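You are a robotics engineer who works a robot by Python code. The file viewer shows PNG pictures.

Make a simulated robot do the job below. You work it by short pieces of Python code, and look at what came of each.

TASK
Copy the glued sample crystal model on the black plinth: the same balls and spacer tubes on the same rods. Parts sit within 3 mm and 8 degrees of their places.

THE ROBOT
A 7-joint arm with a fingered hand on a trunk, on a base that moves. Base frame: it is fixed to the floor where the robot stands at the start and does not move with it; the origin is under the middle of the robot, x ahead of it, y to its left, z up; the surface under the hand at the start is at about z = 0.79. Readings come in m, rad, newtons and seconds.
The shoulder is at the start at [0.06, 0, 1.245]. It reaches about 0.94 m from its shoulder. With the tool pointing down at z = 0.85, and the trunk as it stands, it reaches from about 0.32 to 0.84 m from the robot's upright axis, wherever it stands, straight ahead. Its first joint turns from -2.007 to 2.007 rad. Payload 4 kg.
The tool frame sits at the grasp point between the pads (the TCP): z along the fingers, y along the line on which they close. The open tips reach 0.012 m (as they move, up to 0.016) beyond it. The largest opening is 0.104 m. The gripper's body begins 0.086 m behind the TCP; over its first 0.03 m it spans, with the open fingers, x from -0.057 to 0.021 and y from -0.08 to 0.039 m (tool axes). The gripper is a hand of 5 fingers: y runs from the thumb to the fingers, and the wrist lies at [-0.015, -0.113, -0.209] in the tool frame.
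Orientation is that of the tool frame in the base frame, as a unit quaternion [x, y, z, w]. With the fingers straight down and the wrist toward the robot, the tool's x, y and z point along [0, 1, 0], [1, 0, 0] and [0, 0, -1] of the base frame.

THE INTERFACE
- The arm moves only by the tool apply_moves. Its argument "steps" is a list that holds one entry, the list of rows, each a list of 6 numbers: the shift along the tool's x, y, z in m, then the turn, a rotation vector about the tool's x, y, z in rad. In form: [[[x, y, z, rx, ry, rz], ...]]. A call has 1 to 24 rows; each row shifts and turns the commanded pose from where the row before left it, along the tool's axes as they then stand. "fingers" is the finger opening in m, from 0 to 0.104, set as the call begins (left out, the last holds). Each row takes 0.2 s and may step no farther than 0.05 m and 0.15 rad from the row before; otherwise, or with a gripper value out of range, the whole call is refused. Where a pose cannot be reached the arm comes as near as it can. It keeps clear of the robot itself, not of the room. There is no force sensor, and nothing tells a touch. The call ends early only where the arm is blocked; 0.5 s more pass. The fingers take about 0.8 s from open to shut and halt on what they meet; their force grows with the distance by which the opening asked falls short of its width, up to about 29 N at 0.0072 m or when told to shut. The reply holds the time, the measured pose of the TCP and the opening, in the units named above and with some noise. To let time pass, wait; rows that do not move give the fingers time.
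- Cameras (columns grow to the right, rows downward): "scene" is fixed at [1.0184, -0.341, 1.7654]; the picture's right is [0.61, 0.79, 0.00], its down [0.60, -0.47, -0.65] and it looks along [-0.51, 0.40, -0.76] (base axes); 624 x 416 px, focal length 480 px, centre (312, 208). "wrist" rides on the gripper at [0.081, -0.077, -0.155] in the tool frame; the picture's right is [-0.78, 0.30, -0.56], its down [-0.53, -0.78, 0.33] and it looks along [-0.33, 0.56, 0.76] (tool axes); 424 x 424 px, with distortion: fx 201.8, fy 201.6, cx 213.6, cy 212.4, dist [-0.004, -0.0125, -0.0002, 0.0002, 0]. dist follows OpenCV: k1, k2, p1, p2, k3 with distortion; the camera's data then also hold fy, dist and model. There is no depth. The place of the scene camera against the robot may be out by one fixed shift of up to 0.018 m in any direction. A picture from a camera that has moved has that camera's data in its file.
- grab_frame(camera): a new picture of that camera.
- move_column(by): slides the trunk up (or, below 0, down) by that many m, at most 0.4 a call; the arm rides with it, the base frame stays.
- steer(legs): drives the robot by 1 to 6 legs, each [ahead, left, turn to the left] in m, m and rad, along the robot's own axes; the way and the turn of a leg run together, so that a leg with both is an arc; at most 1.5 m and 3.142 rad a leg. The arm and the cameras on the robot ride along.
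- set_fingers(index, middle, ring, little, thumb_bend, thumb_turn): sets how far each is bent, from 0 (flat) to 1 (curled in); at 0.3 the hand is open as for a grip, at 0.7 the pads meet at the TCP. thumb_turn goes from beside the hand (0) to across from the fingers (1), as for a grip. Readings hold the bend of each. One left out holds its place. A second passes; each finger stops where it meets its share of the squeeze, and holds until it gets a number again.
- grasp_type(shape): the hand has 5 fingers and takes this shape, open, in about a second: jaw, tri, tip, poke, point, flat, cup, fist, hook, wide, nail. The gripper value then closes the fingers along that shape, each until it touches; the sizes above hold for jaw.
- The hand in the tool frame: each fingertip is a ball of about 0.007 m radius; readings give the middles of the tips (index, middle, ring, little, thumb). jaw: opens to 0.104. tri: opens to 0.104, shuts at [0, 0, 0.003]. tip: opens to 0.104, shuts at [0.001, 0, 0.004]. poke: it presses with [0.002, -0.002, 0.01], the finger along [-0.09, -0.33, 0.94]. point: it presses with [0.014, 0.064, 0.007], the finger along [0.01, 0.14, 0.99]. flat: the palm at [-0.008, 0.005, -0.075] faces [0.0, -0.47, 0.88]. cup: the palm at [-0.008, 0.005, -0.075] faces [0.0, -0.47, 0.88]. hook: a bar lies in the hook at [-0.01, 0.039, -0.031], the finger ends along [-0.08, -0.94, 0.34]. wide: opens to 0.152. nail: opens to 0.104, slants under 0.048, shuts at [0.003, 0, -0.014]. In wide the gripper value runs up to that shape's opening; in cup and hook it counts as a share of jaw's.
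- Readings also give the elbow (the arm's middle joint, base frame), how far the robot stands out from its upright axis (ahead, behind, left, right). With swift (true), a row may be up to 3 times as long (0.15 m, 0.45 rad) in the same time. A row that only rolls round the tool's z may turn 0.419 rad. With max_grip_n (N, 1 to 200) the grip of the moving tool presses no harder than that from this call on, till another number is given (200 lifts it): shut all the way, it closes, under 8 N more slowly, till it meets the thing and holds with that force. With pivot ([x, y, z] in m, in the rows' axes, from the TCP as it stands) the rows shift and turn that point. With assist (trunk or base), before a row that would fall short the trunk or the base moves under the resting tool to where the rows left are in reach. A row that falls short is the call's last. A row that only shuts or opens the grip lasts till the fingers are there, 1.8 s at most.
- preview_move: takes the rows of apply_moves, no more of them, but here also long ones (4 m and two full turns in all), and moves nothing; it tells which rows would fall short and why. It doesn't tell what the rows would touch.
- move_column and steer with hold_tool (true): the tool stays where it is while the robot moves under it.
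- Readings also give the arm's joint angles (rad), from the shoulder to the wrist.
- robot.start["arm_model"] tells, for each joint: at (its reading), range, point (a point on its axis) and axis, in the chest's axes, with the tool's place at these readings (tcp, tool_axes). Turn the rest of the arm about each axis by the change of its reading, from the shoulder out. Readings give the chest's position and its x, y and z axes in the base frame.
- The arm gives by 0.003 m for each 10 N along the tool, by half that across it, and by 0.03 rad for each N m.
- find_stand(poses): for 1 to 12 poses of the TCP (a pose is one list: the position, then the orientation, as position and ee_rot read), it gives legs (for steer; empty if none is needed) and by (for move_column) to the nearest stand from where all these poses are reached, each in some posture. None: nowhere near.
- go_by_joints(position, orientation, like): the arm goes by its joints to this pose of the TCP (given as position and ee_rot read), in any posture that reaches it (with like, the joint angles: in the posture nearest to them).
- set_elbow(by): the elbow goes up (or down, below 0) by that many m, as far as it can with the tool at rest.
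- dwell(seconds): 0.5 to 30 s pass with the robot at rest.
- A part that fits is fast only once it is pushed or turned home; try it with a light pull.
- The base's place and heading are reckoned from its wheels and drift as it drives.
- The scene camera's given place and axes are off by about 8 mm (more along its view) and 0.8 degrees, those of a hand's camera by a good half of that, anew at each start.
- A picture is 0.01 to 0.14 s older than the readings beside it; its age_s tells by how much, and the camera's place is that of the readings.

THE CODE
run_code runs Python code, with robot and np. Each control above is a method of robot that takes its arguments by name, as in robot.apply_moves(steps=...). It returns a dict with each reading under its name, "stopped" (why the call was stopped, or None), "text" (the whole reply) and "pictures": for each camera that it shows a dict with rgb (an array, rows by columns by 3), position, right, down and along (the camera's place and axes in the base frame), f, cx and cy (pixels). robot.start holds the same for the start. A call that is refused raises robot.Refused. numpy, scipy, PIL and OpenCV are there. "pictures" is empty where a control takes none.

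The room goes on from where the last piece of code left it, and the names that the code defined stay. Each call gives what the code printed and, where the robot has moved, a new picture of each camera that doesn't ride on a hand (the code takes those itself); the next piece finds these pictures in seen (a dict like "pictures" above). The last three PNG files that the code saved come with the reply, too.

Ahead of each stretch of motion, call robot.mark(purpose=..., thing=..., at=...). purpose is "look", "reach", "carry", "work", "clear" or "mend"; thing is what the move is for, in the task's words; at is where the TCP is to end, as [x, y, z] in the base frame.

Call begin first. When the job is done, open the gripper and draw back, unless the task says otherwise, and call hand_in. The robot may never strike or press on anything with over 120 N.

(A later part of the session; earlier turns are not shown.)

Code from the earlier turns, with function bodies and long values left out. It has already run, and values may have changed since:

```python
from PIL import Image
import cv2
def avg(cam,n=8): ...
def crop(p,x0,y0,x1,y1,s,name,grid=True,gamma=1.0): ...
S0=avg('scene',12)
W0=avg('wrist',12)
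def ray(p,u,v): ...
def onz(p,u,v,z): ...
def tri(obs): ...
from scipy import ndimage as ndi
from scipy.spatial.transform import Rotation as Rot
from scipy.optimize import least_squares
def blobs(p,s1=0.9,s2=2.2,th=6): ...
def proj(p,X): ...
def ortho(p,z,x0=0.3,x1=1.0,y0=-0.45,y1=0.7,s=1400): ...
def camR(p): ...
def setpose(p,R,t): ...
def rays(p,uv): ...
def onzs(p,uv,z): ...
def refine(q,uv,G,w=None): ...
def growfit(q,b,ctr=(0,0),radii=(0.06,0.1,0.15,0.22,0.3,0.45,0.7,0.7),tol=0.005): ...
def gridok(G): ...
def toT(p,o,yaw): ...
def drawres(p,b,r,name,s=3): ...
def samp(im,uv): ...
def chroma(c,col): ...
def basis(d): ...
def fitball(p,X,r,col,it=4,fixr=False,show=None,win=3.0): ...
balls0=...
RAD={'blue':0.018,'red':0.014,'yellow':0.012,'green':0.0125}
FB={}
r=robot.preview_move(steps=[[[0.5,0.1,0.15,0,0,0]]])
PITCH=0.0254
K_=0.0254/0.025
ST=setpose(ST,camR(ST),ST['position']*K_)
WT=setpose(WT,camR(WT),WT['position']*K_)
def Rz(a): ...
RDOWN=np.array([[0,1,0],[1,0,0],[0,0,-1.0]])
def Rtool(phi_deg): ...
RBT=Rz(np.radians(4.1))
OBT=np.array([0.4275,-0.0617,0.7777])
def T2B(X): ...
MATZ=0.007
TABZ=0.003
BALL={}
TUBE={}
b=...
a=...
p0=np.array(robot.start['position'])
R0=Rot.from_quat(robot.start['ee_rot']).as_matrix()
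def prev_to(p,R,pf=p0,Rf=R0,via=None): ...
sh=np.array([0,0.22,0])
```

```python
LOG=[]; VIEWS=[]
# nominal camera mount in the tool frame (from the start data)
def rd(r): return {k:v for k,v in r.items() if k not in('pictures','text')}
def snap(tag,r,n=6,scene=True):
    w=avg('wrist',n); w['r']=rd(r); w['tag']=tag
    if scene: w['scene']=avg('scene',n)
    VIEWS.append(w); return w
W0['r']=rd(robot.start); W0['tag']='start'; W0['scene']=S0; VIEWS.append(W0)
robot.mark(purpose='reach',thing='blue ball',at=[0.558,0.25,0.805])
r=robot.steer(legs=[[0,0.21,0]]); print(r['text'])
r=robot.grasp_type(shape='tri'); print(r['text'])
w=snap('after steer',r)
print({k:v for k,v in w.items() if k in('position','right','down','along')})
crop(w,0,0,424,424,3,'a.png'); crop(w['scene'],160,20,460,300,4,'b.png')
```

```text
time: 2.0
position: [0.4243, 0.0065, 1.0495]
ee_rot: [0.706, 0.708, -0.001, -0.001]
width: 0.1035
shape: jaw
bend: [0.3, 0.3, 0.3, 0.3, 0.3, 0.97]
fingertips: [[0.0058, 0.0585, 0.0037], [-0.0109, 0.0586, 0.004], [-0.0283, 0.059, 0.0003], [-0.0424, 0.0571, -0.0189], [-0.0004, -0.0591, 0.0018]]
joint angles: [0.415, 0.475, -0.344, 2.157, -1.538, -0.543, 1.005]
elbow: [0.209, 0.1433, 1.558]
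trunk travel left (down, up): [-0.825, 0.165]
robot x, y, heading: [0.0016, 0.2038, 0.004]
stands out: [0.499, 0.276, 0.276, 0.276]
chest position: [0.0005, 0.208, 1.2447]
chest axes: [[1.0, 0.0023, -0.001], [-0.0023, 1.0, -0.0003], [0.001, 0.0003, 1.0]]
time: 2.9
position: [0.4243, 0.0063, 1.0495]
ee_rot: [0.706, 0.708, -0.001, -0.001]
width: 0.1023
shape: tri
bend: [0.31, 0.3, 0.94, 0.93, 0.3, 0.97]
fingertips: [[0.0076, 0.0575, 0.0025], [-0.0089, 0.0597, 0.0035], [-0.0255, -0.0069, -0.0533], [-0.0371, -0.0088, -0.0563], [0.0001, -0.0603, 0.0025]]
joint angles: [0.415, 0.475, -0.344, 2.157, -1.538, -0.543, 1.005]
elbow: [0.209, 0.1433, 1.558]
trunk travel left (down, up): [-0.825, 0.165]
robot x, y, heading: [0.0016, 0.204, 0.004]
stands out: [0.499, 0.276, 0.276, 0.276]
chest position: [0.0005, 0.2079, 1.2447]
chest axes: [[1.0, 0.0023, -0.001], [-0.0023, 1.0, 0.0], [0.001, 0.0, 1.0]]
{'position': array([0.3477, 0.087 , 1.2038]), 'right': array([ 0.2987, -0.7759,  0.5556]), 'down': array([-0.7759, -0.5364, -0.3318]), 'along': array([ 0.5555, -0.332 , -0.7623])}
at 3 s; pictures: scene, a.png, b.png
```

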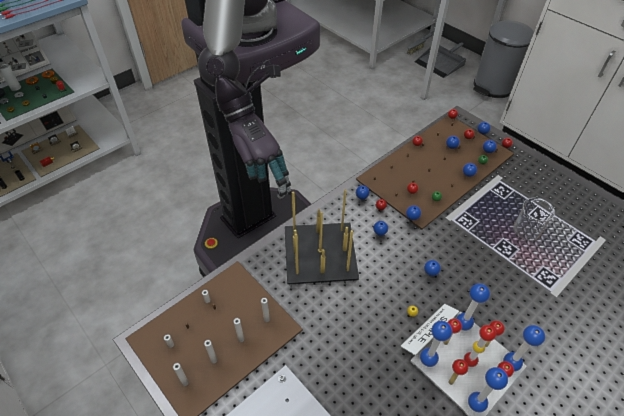

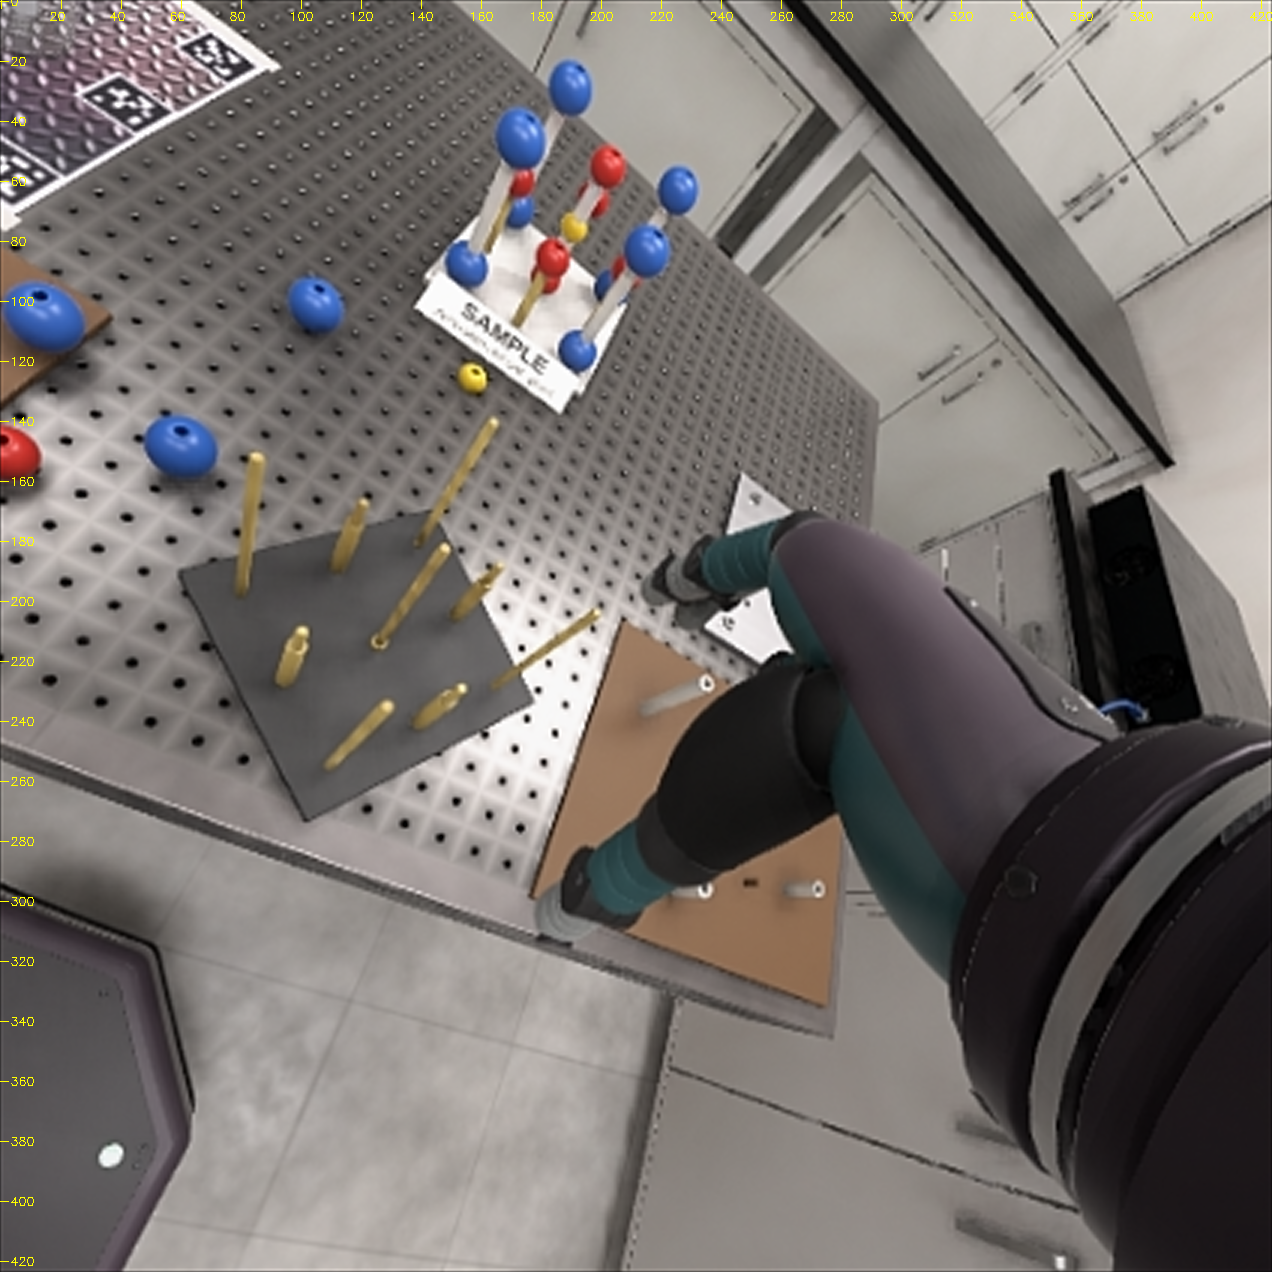

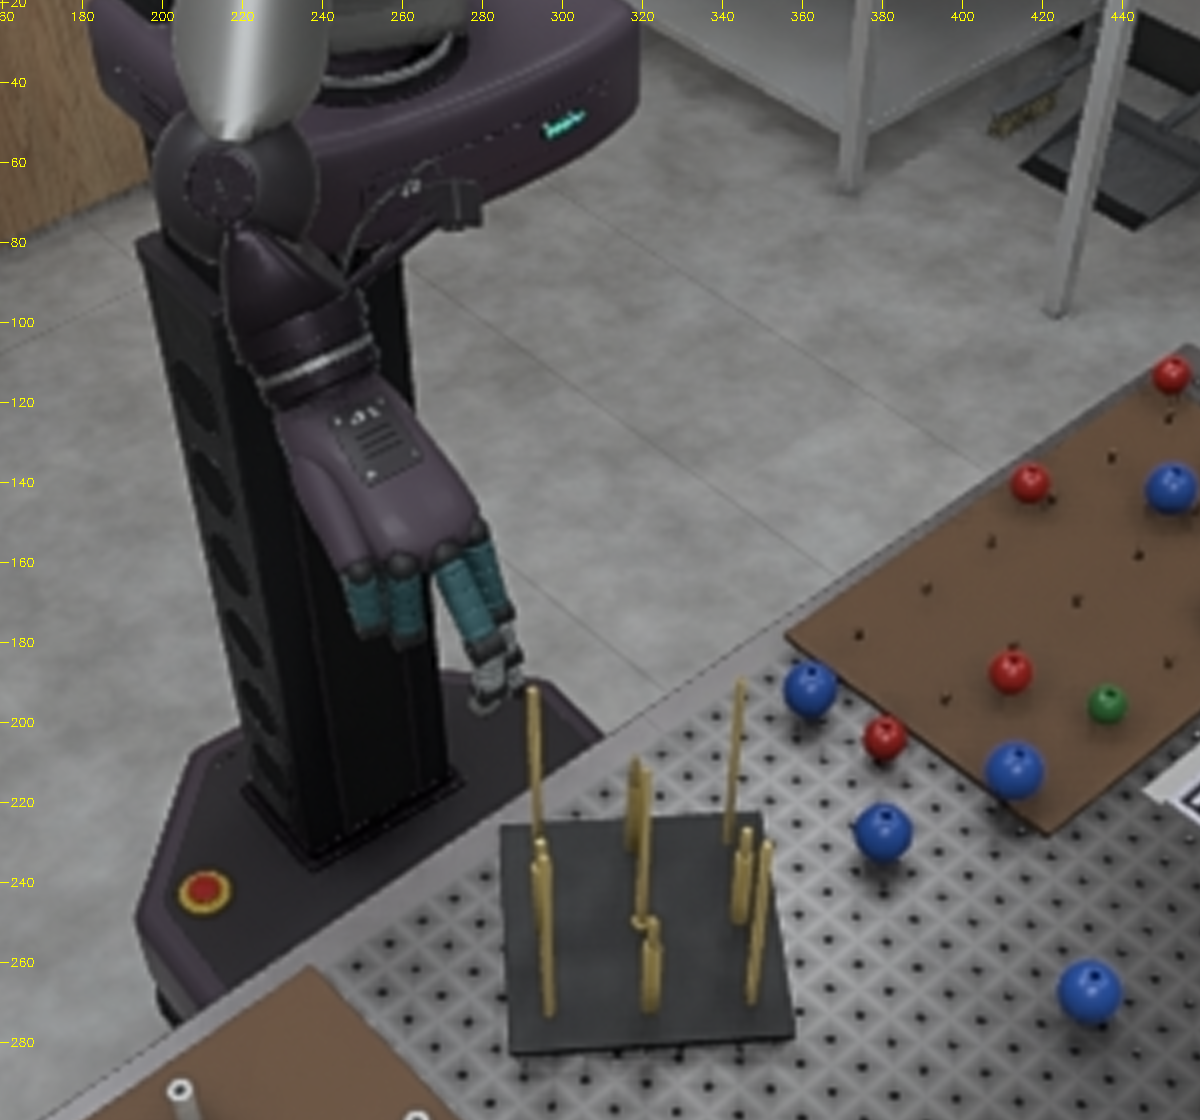

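```python
def gridok(G):
    x,y=G[:,0],G[:,1]
    ok=(x>-0.01)&(x<0.7)&(y>-0.3)&(y<0.82)
    ok&=~((y<-0.012)&(x<0.232))&~((y<-0.065)&(x>0.25)&(x<0.53))&~((y>0.375)&(x<0.215))&~((y>0.465)&(x>0.19)&(x<0.55))
    ok&=~((x>0.36)&(x<0.62)&(y>0.07)&(y<0.29))
    return ok
def B2Tcam(p): return setpose(p,RBT.T@camR(p),RBT.T@(p['position']-OBT))
w=VIEWS[1]; b=blobs(w)
q,b_,G,res=growfit(B2Tcam(w),b,ctr=(0.1,0.15),radii=(0.15,0.2,0.3,0.45,0.7,0.7),tol=0.007)
print(len(b_),np.median(np.linalg.norm(res,axis=1)),q['position'],B2Tcam(w)['position'])
drawres(w,b_,res,'a.png')
o=ortho(q,0,x0=-0.03,x1=0.45,y0=-0.1,y1=0.45,s=2600)
for g in G: cv2.circle(o,(int((0.45-g[1])*2600),int((0.45-g[0])*2600)),1,(255,0,0),-1)
Image.fromarray(o).save('b.png')
crop(w,60,130,210,280,9,'c.png')
```

```text
274 0.2345704389366083 [-0.07026878  0.15518978  0.42533235] [-0.0689641   0.15402494  0.4261    ]
at 3 s; pictures: a.png, b.png, c.png
```

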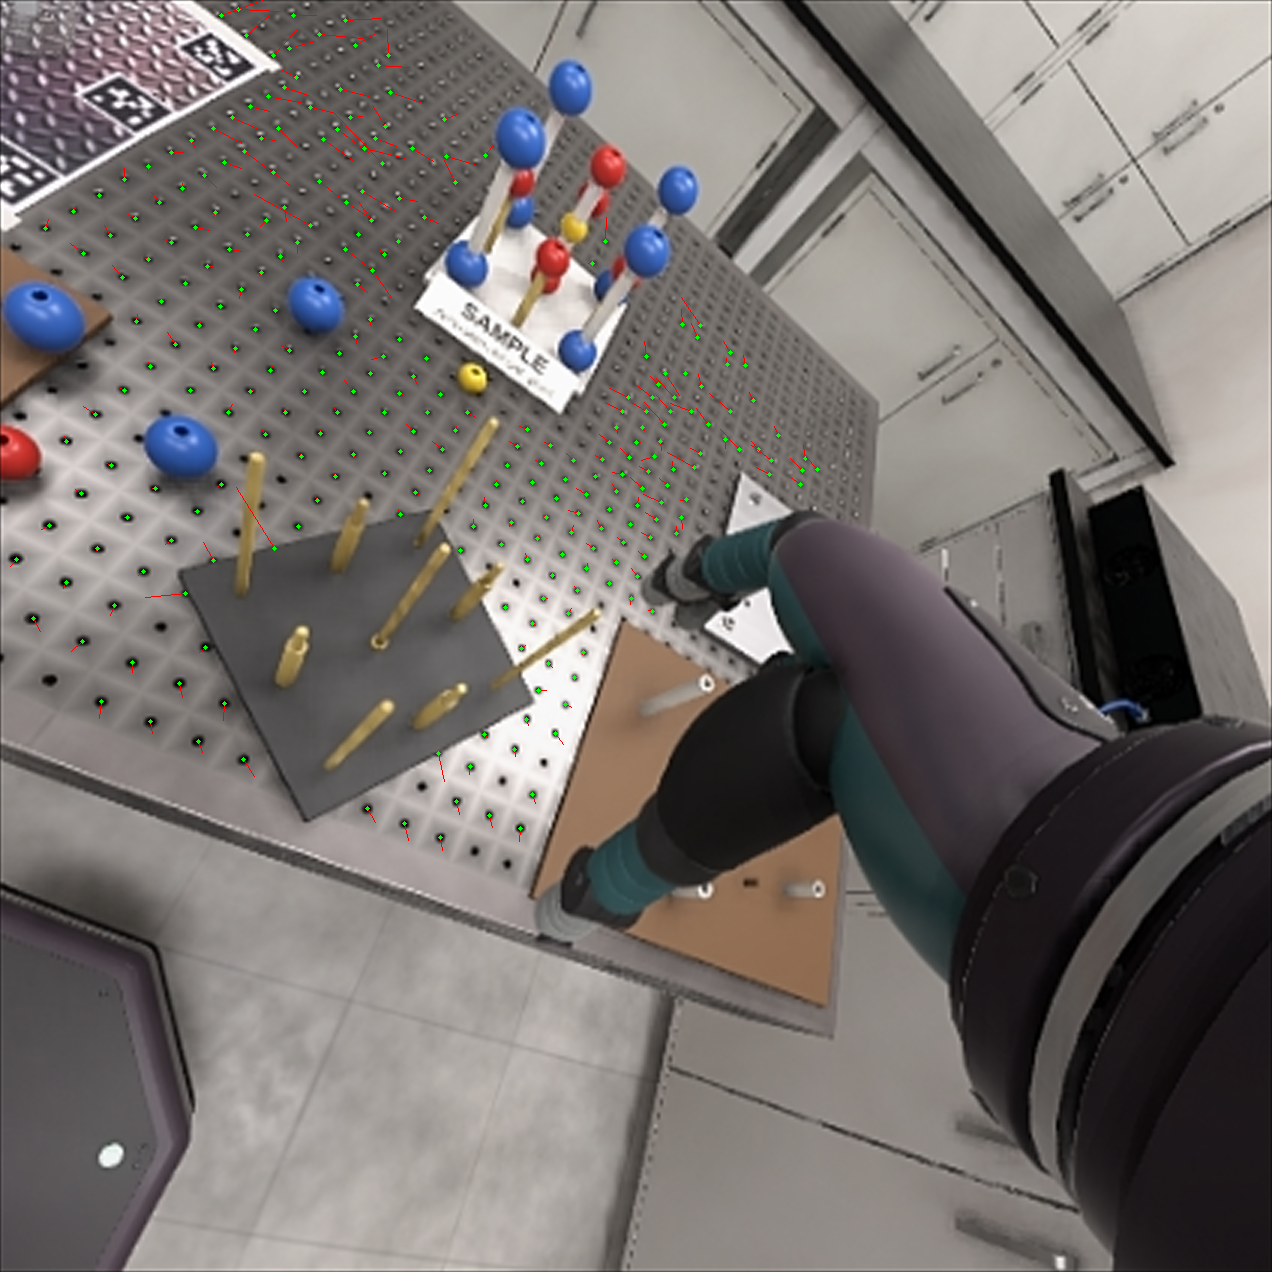

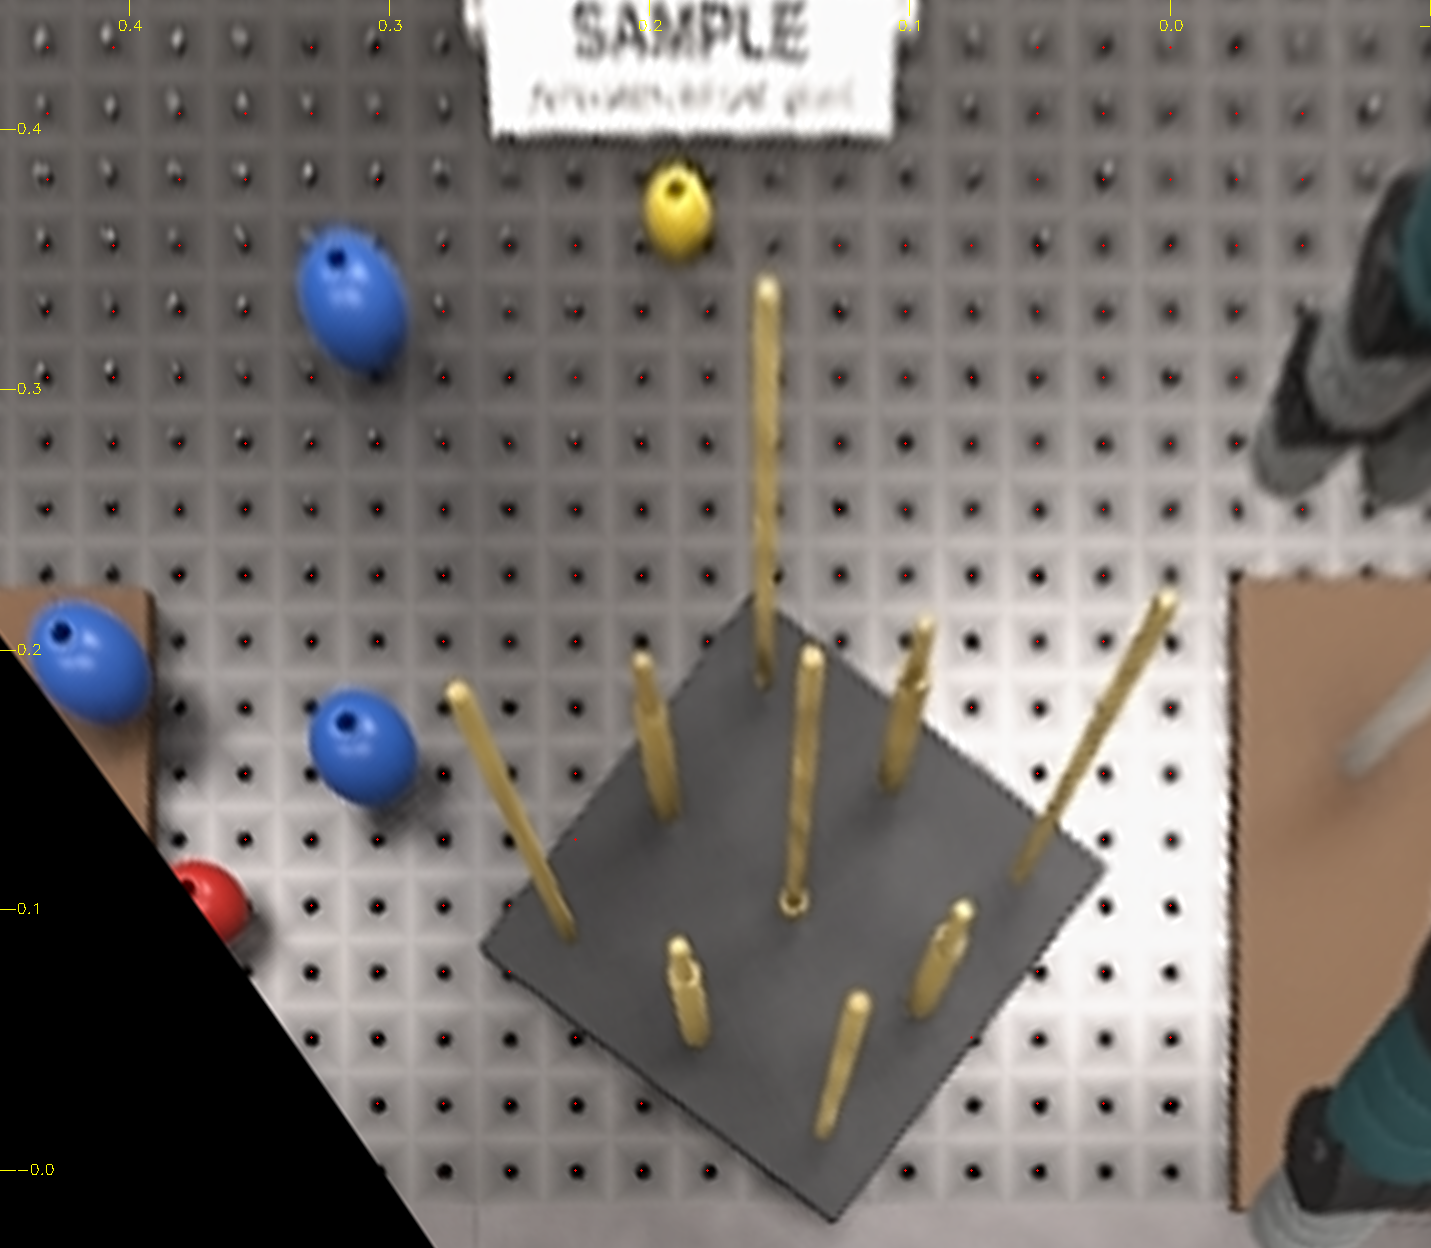

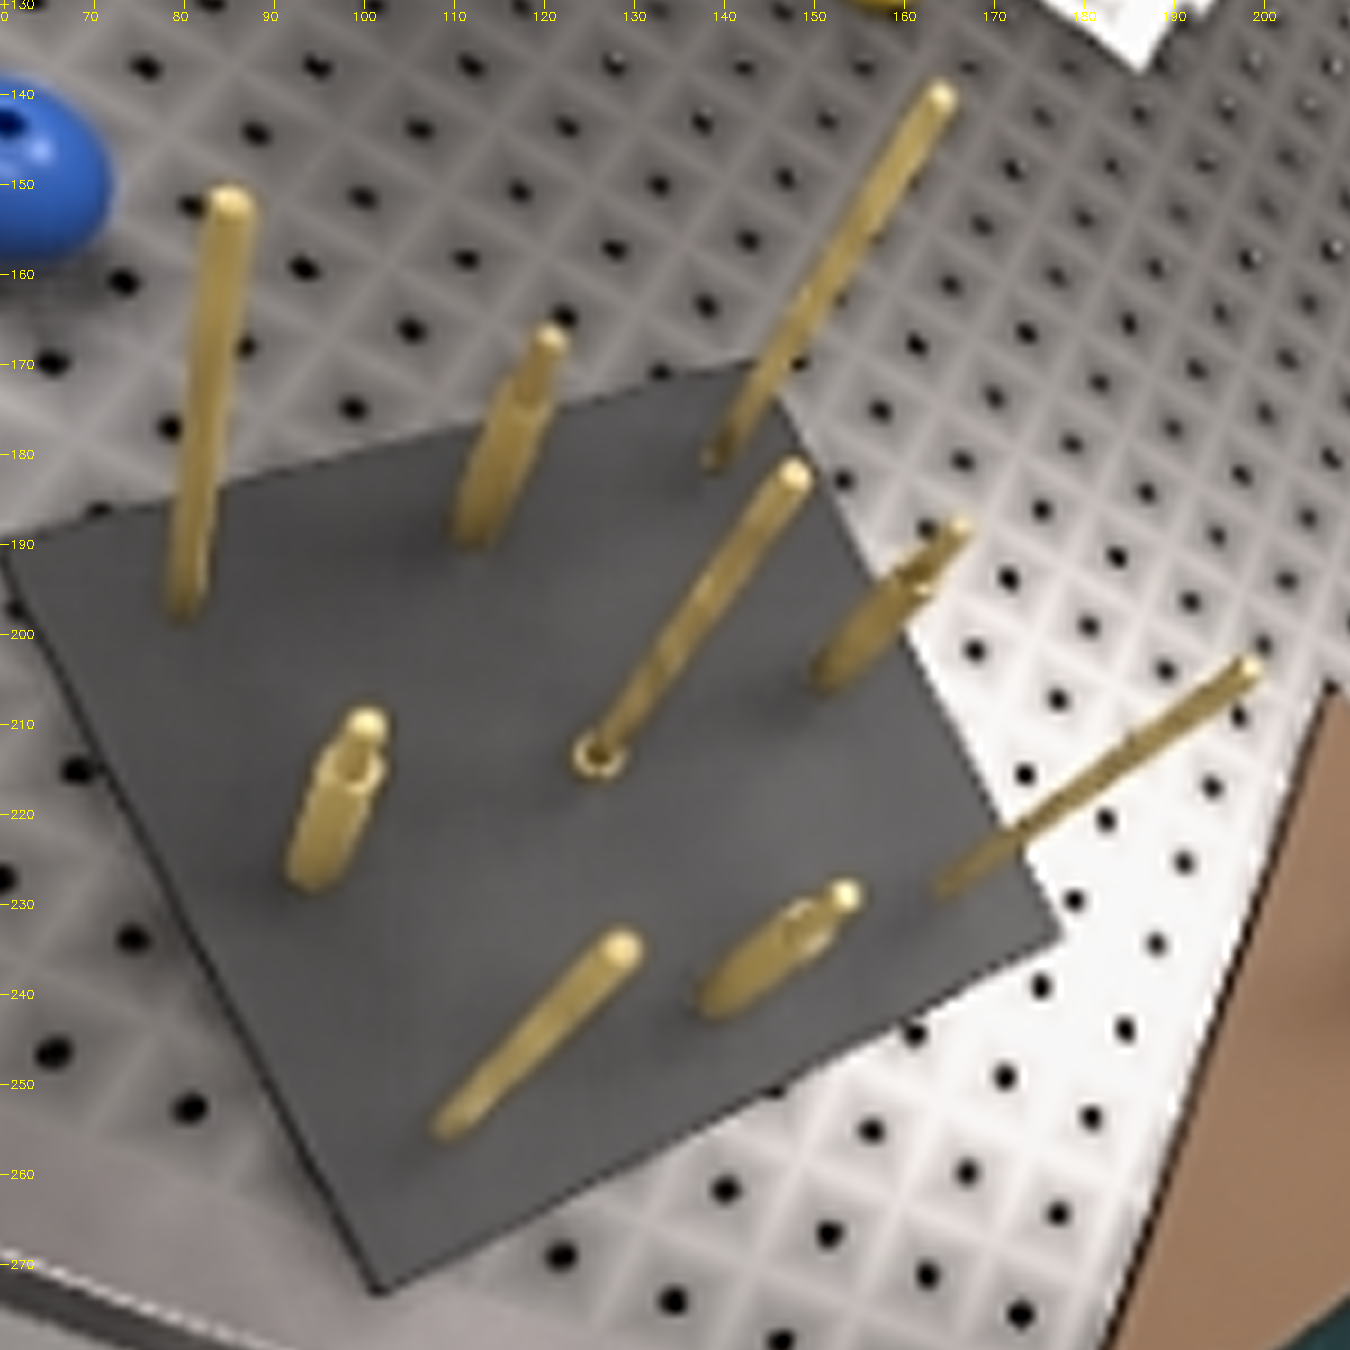

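```python
from scipy.spatial.transform import Slerp
def holes(q,minel=42,maxn=400):
    im=q['rgb']; H,W=im.shape[:2]
    I,J=np.meshgrid(np.arange(0,27),np.arange(-12,33)); G=np.stack([I.ravel()*PITCH,J.ravel()*PITCH,0*I.ravel()],1)
    G=G[gridok(G)]; V=G-q['position']; D=np.linalg.norm(V,axis=1)
    ok=(V@q['along']/D>0.55)&(-V[:,2]/D>np.sin(np.radians(minel))); G=G[ok]; D=D[ok]
    if len(G)==0: return np.zeros((0,2)),G
    uv=proj(q,G); ok=(uv[:,0]>6)&(uv[:,0]<W-7)&(uv[:,1]>6)&(uv[:,1]<H-7); G=G[ok]; D=D[ok]
    t=np.linspace(-0.008,0.008,21); X,Y=np.meshgrid(t,t); O=np.stack([X,Y,0*X],-1); rr=np.hypot(X,Y)
    out=[];GG=[]
    for g,d in zip(G,D):
        c=g.copy(); good=True
        for it in range(3):
            pt=samp(im,proj(q,(c+O).reshape(-1,3))).reshape(21,21,3); gr=pt.mean(2)
            ring=(rr>0.0058)&(rr<0.0078); bg=np.median(gr[ring]); mn=gr[rr<0.004].min()
            if mn>0.55*bg or bg<35: good=False;break
            wt=np.clip((0.72*bg+0.28*mn)-gr,0,None)*(rr<0.0062)
            c=c+np.array([(wt*X).sum(),(wt*Y).sum(),0])/wt.sum()
        if not good or np.linalg.norm(c-g)>0.005: continue
        sat=((pt.max(2)-pt.min(2))[rr<0.008]).max()/bg
        if sat>0.28 or gr[ring].min()<0.68*bg or gr[ring].max()>1.45*bg or gr[rr<0.004].max()>1.12*bg: continue
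        out.append(proj(q,c)[0]); GG.append(g)
    return np.array(out).reshape(-1,2),np.array(GG).reshape(-1,3)
def gridpose(q,minel=42):
    for it in range(3):
        uv,G=holes(q,minel)
        if len(G)<8: return None
        q,res=refine(q,uv,G)
    ok=np.linalg.norm(res,axis=1)<0.5; q,res=refine(q,uv[ok],G[ok]); q['huv']=uv[ok]; q['hG']=G[ok]; q['hres']=res
    return q
for nm,q0 in(('scene',ST),('w0',WT),('w1',q)):
    for el in(40,48):
        g=gridpose(q0,el); print(nm,el,len(g['hG']),np.sqrt((g['hres']**2).mean()).round(3),g['position'].round(4))
ST=gridpose(ST,42); VIEWS[0]['T']=gridpose(WT,45); VIEWS[1]['T']=gridpose(q,45)
g=VIEWS[1]['T']; drawres(g,np.c_[g['huv'],g['huv'][:,0]],g['hres']*2,'a.png')

# ---------- motion helpers
def meas(r): return np.array(r['position']),Rot.from_quat(r['ee_rot']).as_matrix()
CMD=[np.array([0.4243,0.0064,1.0495]),Rot.from_quat([0.7062,0.708,-0.0005,-0.0005]).as_matrix()]
def plan(wps,vmax=0.042,rmax=0.13,vend=0.012,blend=0.05,start=None,v0=0.015,acc=0.014):
    P=[(start or CMD)[0]]+[np.array(w[0],float) for w in wps]; Rs=[(start or CMD)[1]]+[w[1] for w in wps]
    # dense path in (position, knot parameter), corners rounded
    K=[np.r_[p,i] for i,p in enumerate(P)]; pts=[K[0]]
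    for i in range(1,len(K)-1):
        la=np.linalg.norm(P[i]-P[i-1]); lb=np.linalg.norm(P[i+1]-P[i]); b=wps[i-1][2] if len(wps[i-1])>2 else blend
        a=K[i]+(K[i-1]-K[i])*min(0.5 if i>1 else 0.9,b/max(la,1e-6)); c=K[i]+(K[i+1]-K[i])*min(0.5 if i<len(K)-2 else 0.9,b/max(lb,1e-6))
        pts+=list(np.linspace(pts[-1],a,40)[1:])
        pts+=[(1-t)**2*a+2*t*(1-t)*K[i]+t*t*c for t in np.linspace(0,1,30)[1:]]
    pts+=list(np.linspace(pts[-1],K[-1],60)[1:]); pts=np.array(pts)
    sl=Slerp(np.arange(len(Rs)),Rot.from_matrix(np.array(Rs))); RR=sl(np.clip(pts[:,3],0,len(Rs)-1))
    ds=np.maximum(np.linalg.norm(np.diff(pts[:,:3],axis=0),axis=1),(RR[:-1].inv()*RR[1:]).magnitude()*vmax/rmax)+1e-9
    s=np.r_[0,np.cumsum(ds)]; sg=np.linspace(0,s[-1],600)
    v=np.minimum(vmax,np.minimum(np.sqrt(v0**2*0.5+2*acc*sg),np.sqrt(vend**2*0.5+2*acc*0.6*(s[-1]-sg))))
    tt=np.r_[0,np.cumsum(np.diff(sg)/(0.5*(v[1:]+v[:-1])))]; n=max(1,int(np.ceil(tt[-1]-0.02)))
    sk=np.interp(np.linspace(0,tt[-1],n+1)[1:],tt,sg); out=[]
    for x in sk:
        k=np.array([np.interp(x,s,pts[:,j]) for j in range(4)]); out.append((k[:3],sl(np.clip(k[3],0,len(Rs)-1)).as_matrix()))
    return out
def torows(path,start=None):
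    pf,Rf=start or CMD; rows=[]
    for p,R in path:
        rows.append([float(x) for x in np.r_[Rf.T@(p-pf),Rot.from_matrix(Rf.T@R).as_rotvec()]]); pf,Rf=p,R
    return rows
LAST=[rd(r)]
def run(path,**kw):
    r=None
    nch=int(np.ceil(len(path)/24)); per=int(np.ceil(len(path)/nch))
    for i in range(0,len(path),per):
        ch=path[i:i+per]; r=robot.apply_moves(steps=[torows(ch)],**kw); kw={}
        CMD[0],CMD[1]=ch[-1][0].copy(),ch[-1][1].copy(); LAST[0]=rd(r); LOG.append((CMD[0].copy(),CMD[1].copy(),rd(r)))
        if r['stopped'] or 'short' in r['text']: print('!!',r['text']); raise RuntimeError('stopped')
    p,R=meas(r)
    print('t',r['time'],'pos',r['position'],'err mm',((p-CMD[0])*1000).round(1),'rot mrad',(Rot.from_matrix(R@CMD[1].T).as_rotvec()*1000).round(1),'w',r['width'])
    return r
def pv(path):
    return robot.preview_move(steps=[torows(path[::-1][::int(np.ceil(len(path)/24))][::-1])])['text'].split('fingertips')[0].strip()
path=plan([((0.57,0.155,1.005),Rtool(10))]); print(len(path),pv(path))
```

```text
scene 40 297 0.082 [ 0.588  -0.3296  0.9763]
scene 48 286 0.081 [ 0.5881 -0.3295  0.9763]
w0 40 88 0.122 [-0.0853 -0.0523  0.4251]
w0 48 46 0.09 [-0.0851 -0.0527  0.4245]
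w1 40 144 0.118 [-0.0698  0.1563  0.425 ]
w1 48 102 0.094 [-0.069   0.1569  0.4252]
8 every row is in reach
at 3 s; pictures: scene, a.png
```

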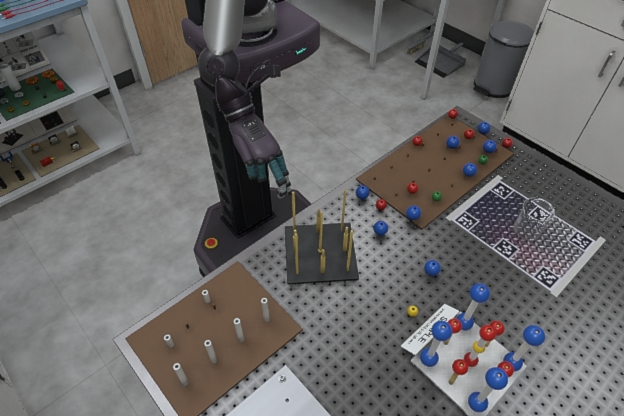

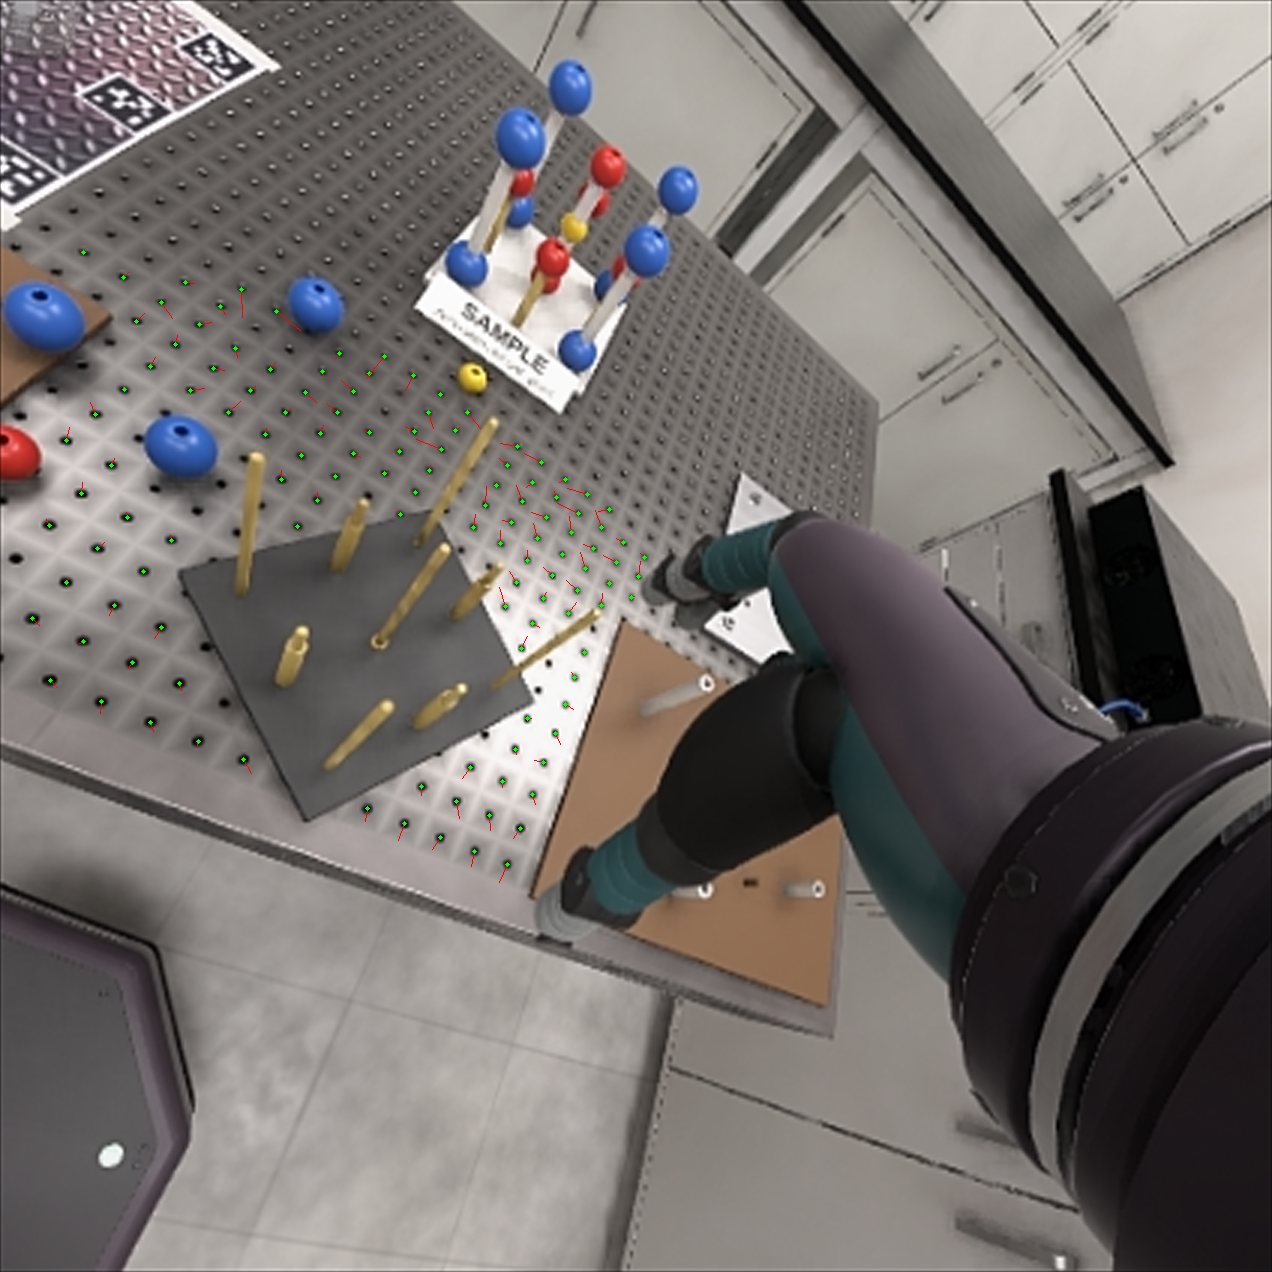

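```python
XC=np.array([0.081,-0.077,-0.155]); RC=R0.T@camR(W0)   # camera in tool (to be refined)
def predcam(w,p,R):
    return setpose(w,RBT.T@R@RC,RBT.T@(p+R@XC-OBT))
def locate(w,minel=47):
    q=predcam(w,*meas(w['r'])); g=gridpose(q,minel)
    w['T']=g
    if g is not None: print('holes',len(g['hG']),'rms',np.sqrt((g['hres']**2).mean()).round(3),'cam-pred mm',((g['position']-q['position'])*1000).round(1),'mrad',(Rot.from_matrix(camR(g)@camR(q).T).as_rotvec()*1000).round(1))
    else: print('no grid')
    return g
RC=np.mean([meas(v['r'])[1].T@RBT@camR(v['T']) for v in VIEWS],0); U,_,Vt=np.linalg.svd(RC); RC=U@Vt
robot.mark(purpose='reach',thing='blue ball',at=[0.72,0.266,0.805])
r=run(path,fingers=0.062); print(r['text'])
w=snap('over plinth',r); locate(w)
crop(w,0,0,424,424,3,'a.png')
```

```text
t 5.9 pos [0.5705, 0.1526, 1.0067] err mm [ 0.5 -2.4  1.7] rot mrad [-1.3 -1.5 -0.4] w 0.062
time: 5.9
position: [0.5705, 0.1526, 1.0067]
ee_rot: [0.643, 0.766, 0.0, 0.001]
width: 0.062
shape: tri
bend: [0.46, 0.46, 0.95, 0.96, 0.46, 1.0]
fingertips: [[0.0094, 0.0379, 0.0039], [-0.0081, 0.0377, 0.0036], [-0.0253, -0.0069, -0.0548], [-0.0358, -0.0081, -0.0618], [0.0006, -0.0392, 0.0034]]
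joint angles: [0.122, 0.7, -0.122, 1.894, -1.339, -0.3, 1.061]
elbow: [0.2823, 0.1796, 1.5159]
joints allow a turn about the tool's z of: [3.665, -5.585]
trunk travel left (down, up): [-0.825, 0.165]
robot x, y, heading: [0.0016, 0.204, 0.004]
stands out: [0.641, 0.276, 0.276, 0.276]
chest position: [0.0017, 0.2078, 1.2451]
chest axes: [[1.0, 0.0023, -0.0016], [-0.0023, 1.0, -0.0004], [0.0016, 0.0004, 1.0]]
holes 148 rms 0.104 cam-pred mm [-0.4  3.  -2.5] mrad [-1.7  1.5  0.4]
at 6 s; pictures: scene, a.png
```

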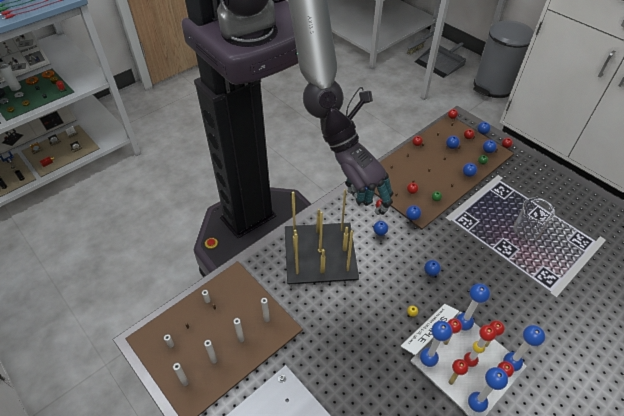

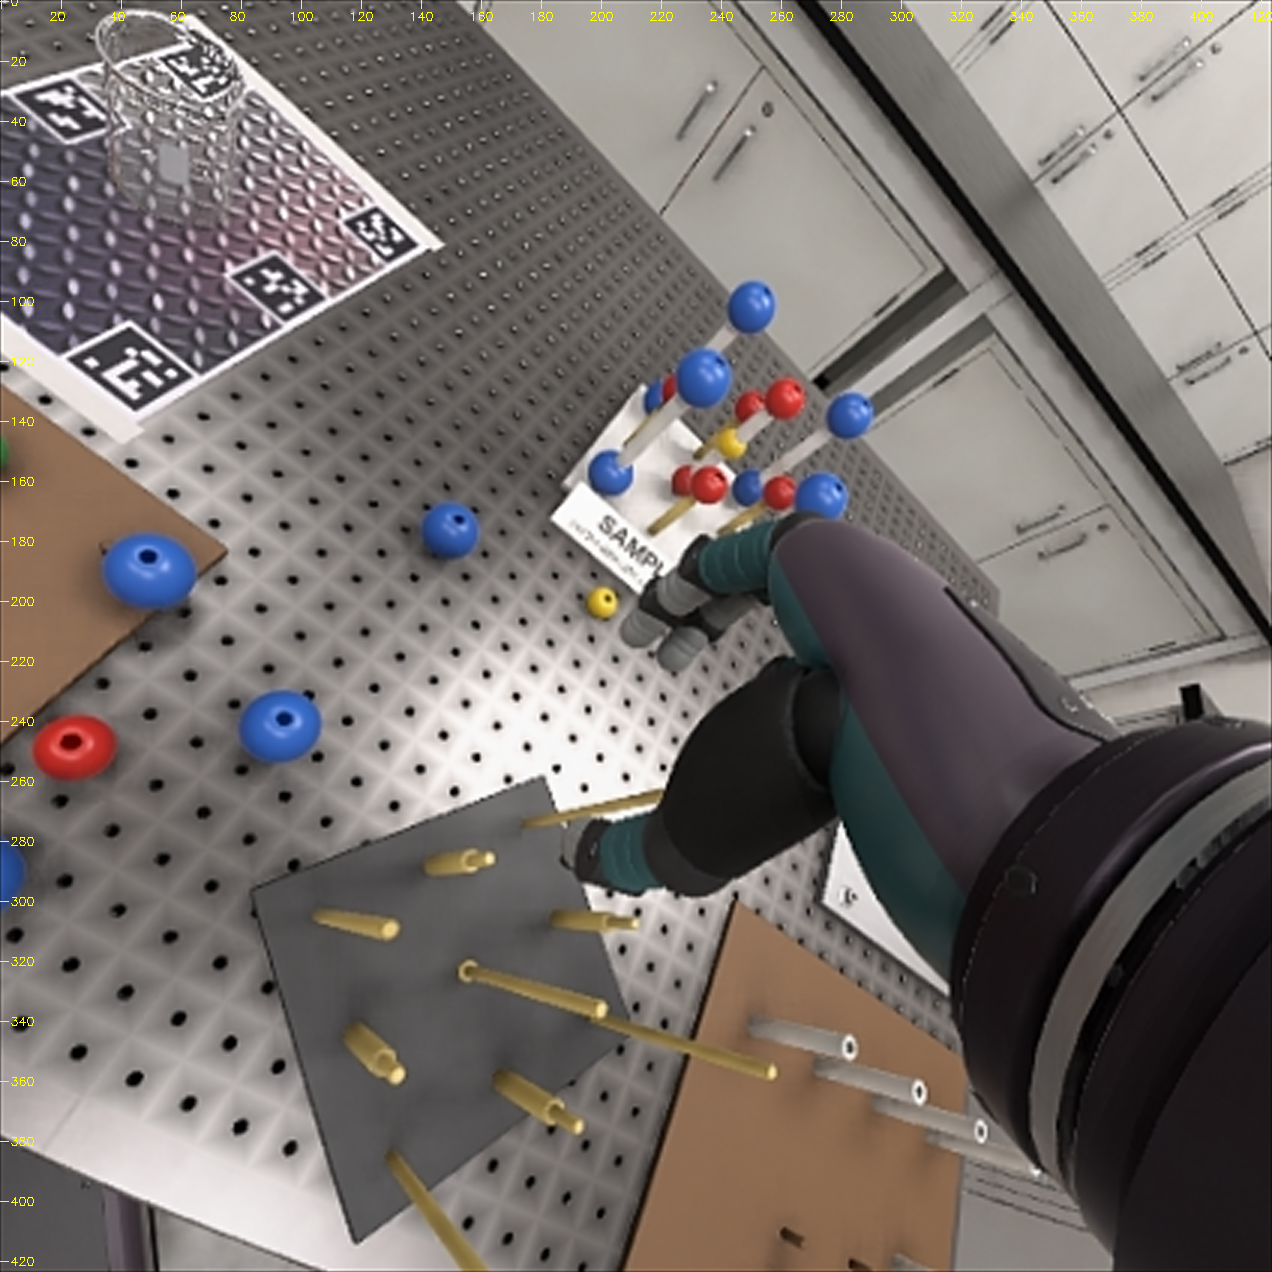

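```python
VIEWS[0]['T']=gridpose(VIEWS[0]['T'],47); VIEWS[1]['T']=gridpose(VIEWS[1]['T'],47)
RAD={'blue':0.018,'red':0.014,'yellow':0.011,'green':0.0128}
COL={n:v[2] for n,v in balls0.items()}
def inview(c,X,m=10):
    V=X-c['position']
    if V@c['along']/np.linalg.norm(V)<0.55: return False
    u,v=proj(c,X)[0]; H,W=c['rgb'].shape[:2]; return m<u<W-m and m<v<H-m
def triball(n,cams,verbose=True):
    obs=[];fs=[]
    for c in cams:
        if c is None or not inview(c,BALL[n]): continue
        f=fitball(c,BALL[n],RAD[COL[n]],COL[n])
        if f is None or f['n']<45: continue
        obs.append((c,*f['uv'])); fs.append(f)
    if len(obs)<2: return None
    A=np.zeros((3,3));b=np.zeros(3)
    for (c,u,v),f in zip(obs,fs):
        d=f['d']; wt=(c['f']/np.linalg.norm(BALL[n]-c['position']))**2; M=wt*(np.eye(3)-np.outer(d,d)); A+=M; b+=M@c['position']
    X=np.linalg.solve(A,b)
    if verbose: print(n,(X*1000).round(1),'miss',[round(1000*np.linalg.norm(np.cross(X-o[0]['position'],f['d'])),1) for o,f in zip(obs,fs)],'r',[round(1000*np.linalg.norm(X-o[0]['position'])*np.sin(f['al']),2) for o,f in zip(obs,fs)])
    return X
cams=[ST]+[v['T'] for v in VIEWS]
for n in('B2','B3','B4','R1','Y'): 
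    X=triball(n,cams)
    if X is not None: BALL[n]=X
RODS={'c00':(0.0148,0.134,0.163),'c01':(0.0868,0.2289,0.163),'c11':(0.1816,0.1558,0.163),'c10':(0.1079,0.0611,0.163),'mid':(0.0997,0.1426,0.163)}
man={'c00':[(0,292.8,192.3),(2,128.6,235)],'c01':[(0,344.6,189.3),(2,85.2,152.3),(3,129.7,309.3)],'c11':[(0,351.3,230.7),(1,33,42),(2,164,140.3)],'c10':[(0,295.2,233.7),(1,69.5,115),(2,198.4,203.7),(3,256.3,356.8)],'mid':[(0,320.8,212),(2,147.9,182.3),(3,199.7,336)],
'e0':[(0,318.4,209.5),(2,100.3,210),(3,132,357.7)],'e1':[(0,346.2,227),(2,120.6,167),(3,162.5,286)],'e2':[(0,322.7,249.8),(1,52.5,111.3),(2,166.1,188.2),(3,210.8,307.6)],'e3':[(0,294.6,230),(1,20.5,151),(2,153.4,229),(3,192.3,375.3)]}
for n,o in man.items():
    X,e=tri([(cams[i],u,v) for i,u,v in o]); RODS[n]=X; print(n,(X*1000).round(1),np.round(np.array(e)*1000,1))
crop(VIEWS[2],90,260,270,410,8,'a.png'); crop(VIEWS[2],0,160,180,280,8,'b.png')
```

```text
B2 [151.9 303.2  19.4] miss [np.float64(0.3), np.float64(0.3), np.float64(0.1)] r [np.float64(18.5), np.float64(18.21), np.float64(18.39)]
B3 [177.7 397.7  28.7] miss [np.float64(0.4), np.float64(0.2), np.float64(0.3)] r [np.float64(17.77), np.float64(17.58), np.float64(18.29)]
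B4 [315.2 306.   21.3] miss [np.float64(0.5), np.float64(2.8), np.float64(0.6), np.float64(1.0)] r [np.float64(17.76), np.float64(15.48), np.float64(17.12), np.float64(17.89)]
R1 [ 97.  364.6  13.4] miss [np.float64(0.0), np.float64(0.0)] r [np.float64(14.44), np.float64(14.35)]
Y [356.4 188.2  14.1] miss [np.float64(0.6), np.float64(0.1), np.float64(0.5), np.float64(0.2)] r [np.float64(10.95), np.float64(10.71), np.float64(10.36), np.float64(10.19)]
c00 [ 13.9 134.3 162. ] [0.3 0.3]
c01 [ 86.7 229.1 162.6] [0.1 0.1 0.2]
c11 [181.8 155.7 162.7] [0.1 0.1 0.2]
c10 [108.5  61.  162.8] [0.4 0.3 0.4 0.6]
mid [ 97.7 144.9 158.4] [0.3 0.3 0.3]
e0 [ 50.6 181.7  96.6] [0.3 0.3 0.5]
e1 [134.1 192.7  98.6] [0.1 0.2 0.3]
e2 [145.1 108.6  97.9] [0.2 0.5 0.3 0.4]
e3 [60.9 97.7 98. ] [0.3 0.3 0.2 0.2]
at 6 s; pictures: a.png, b.png
```

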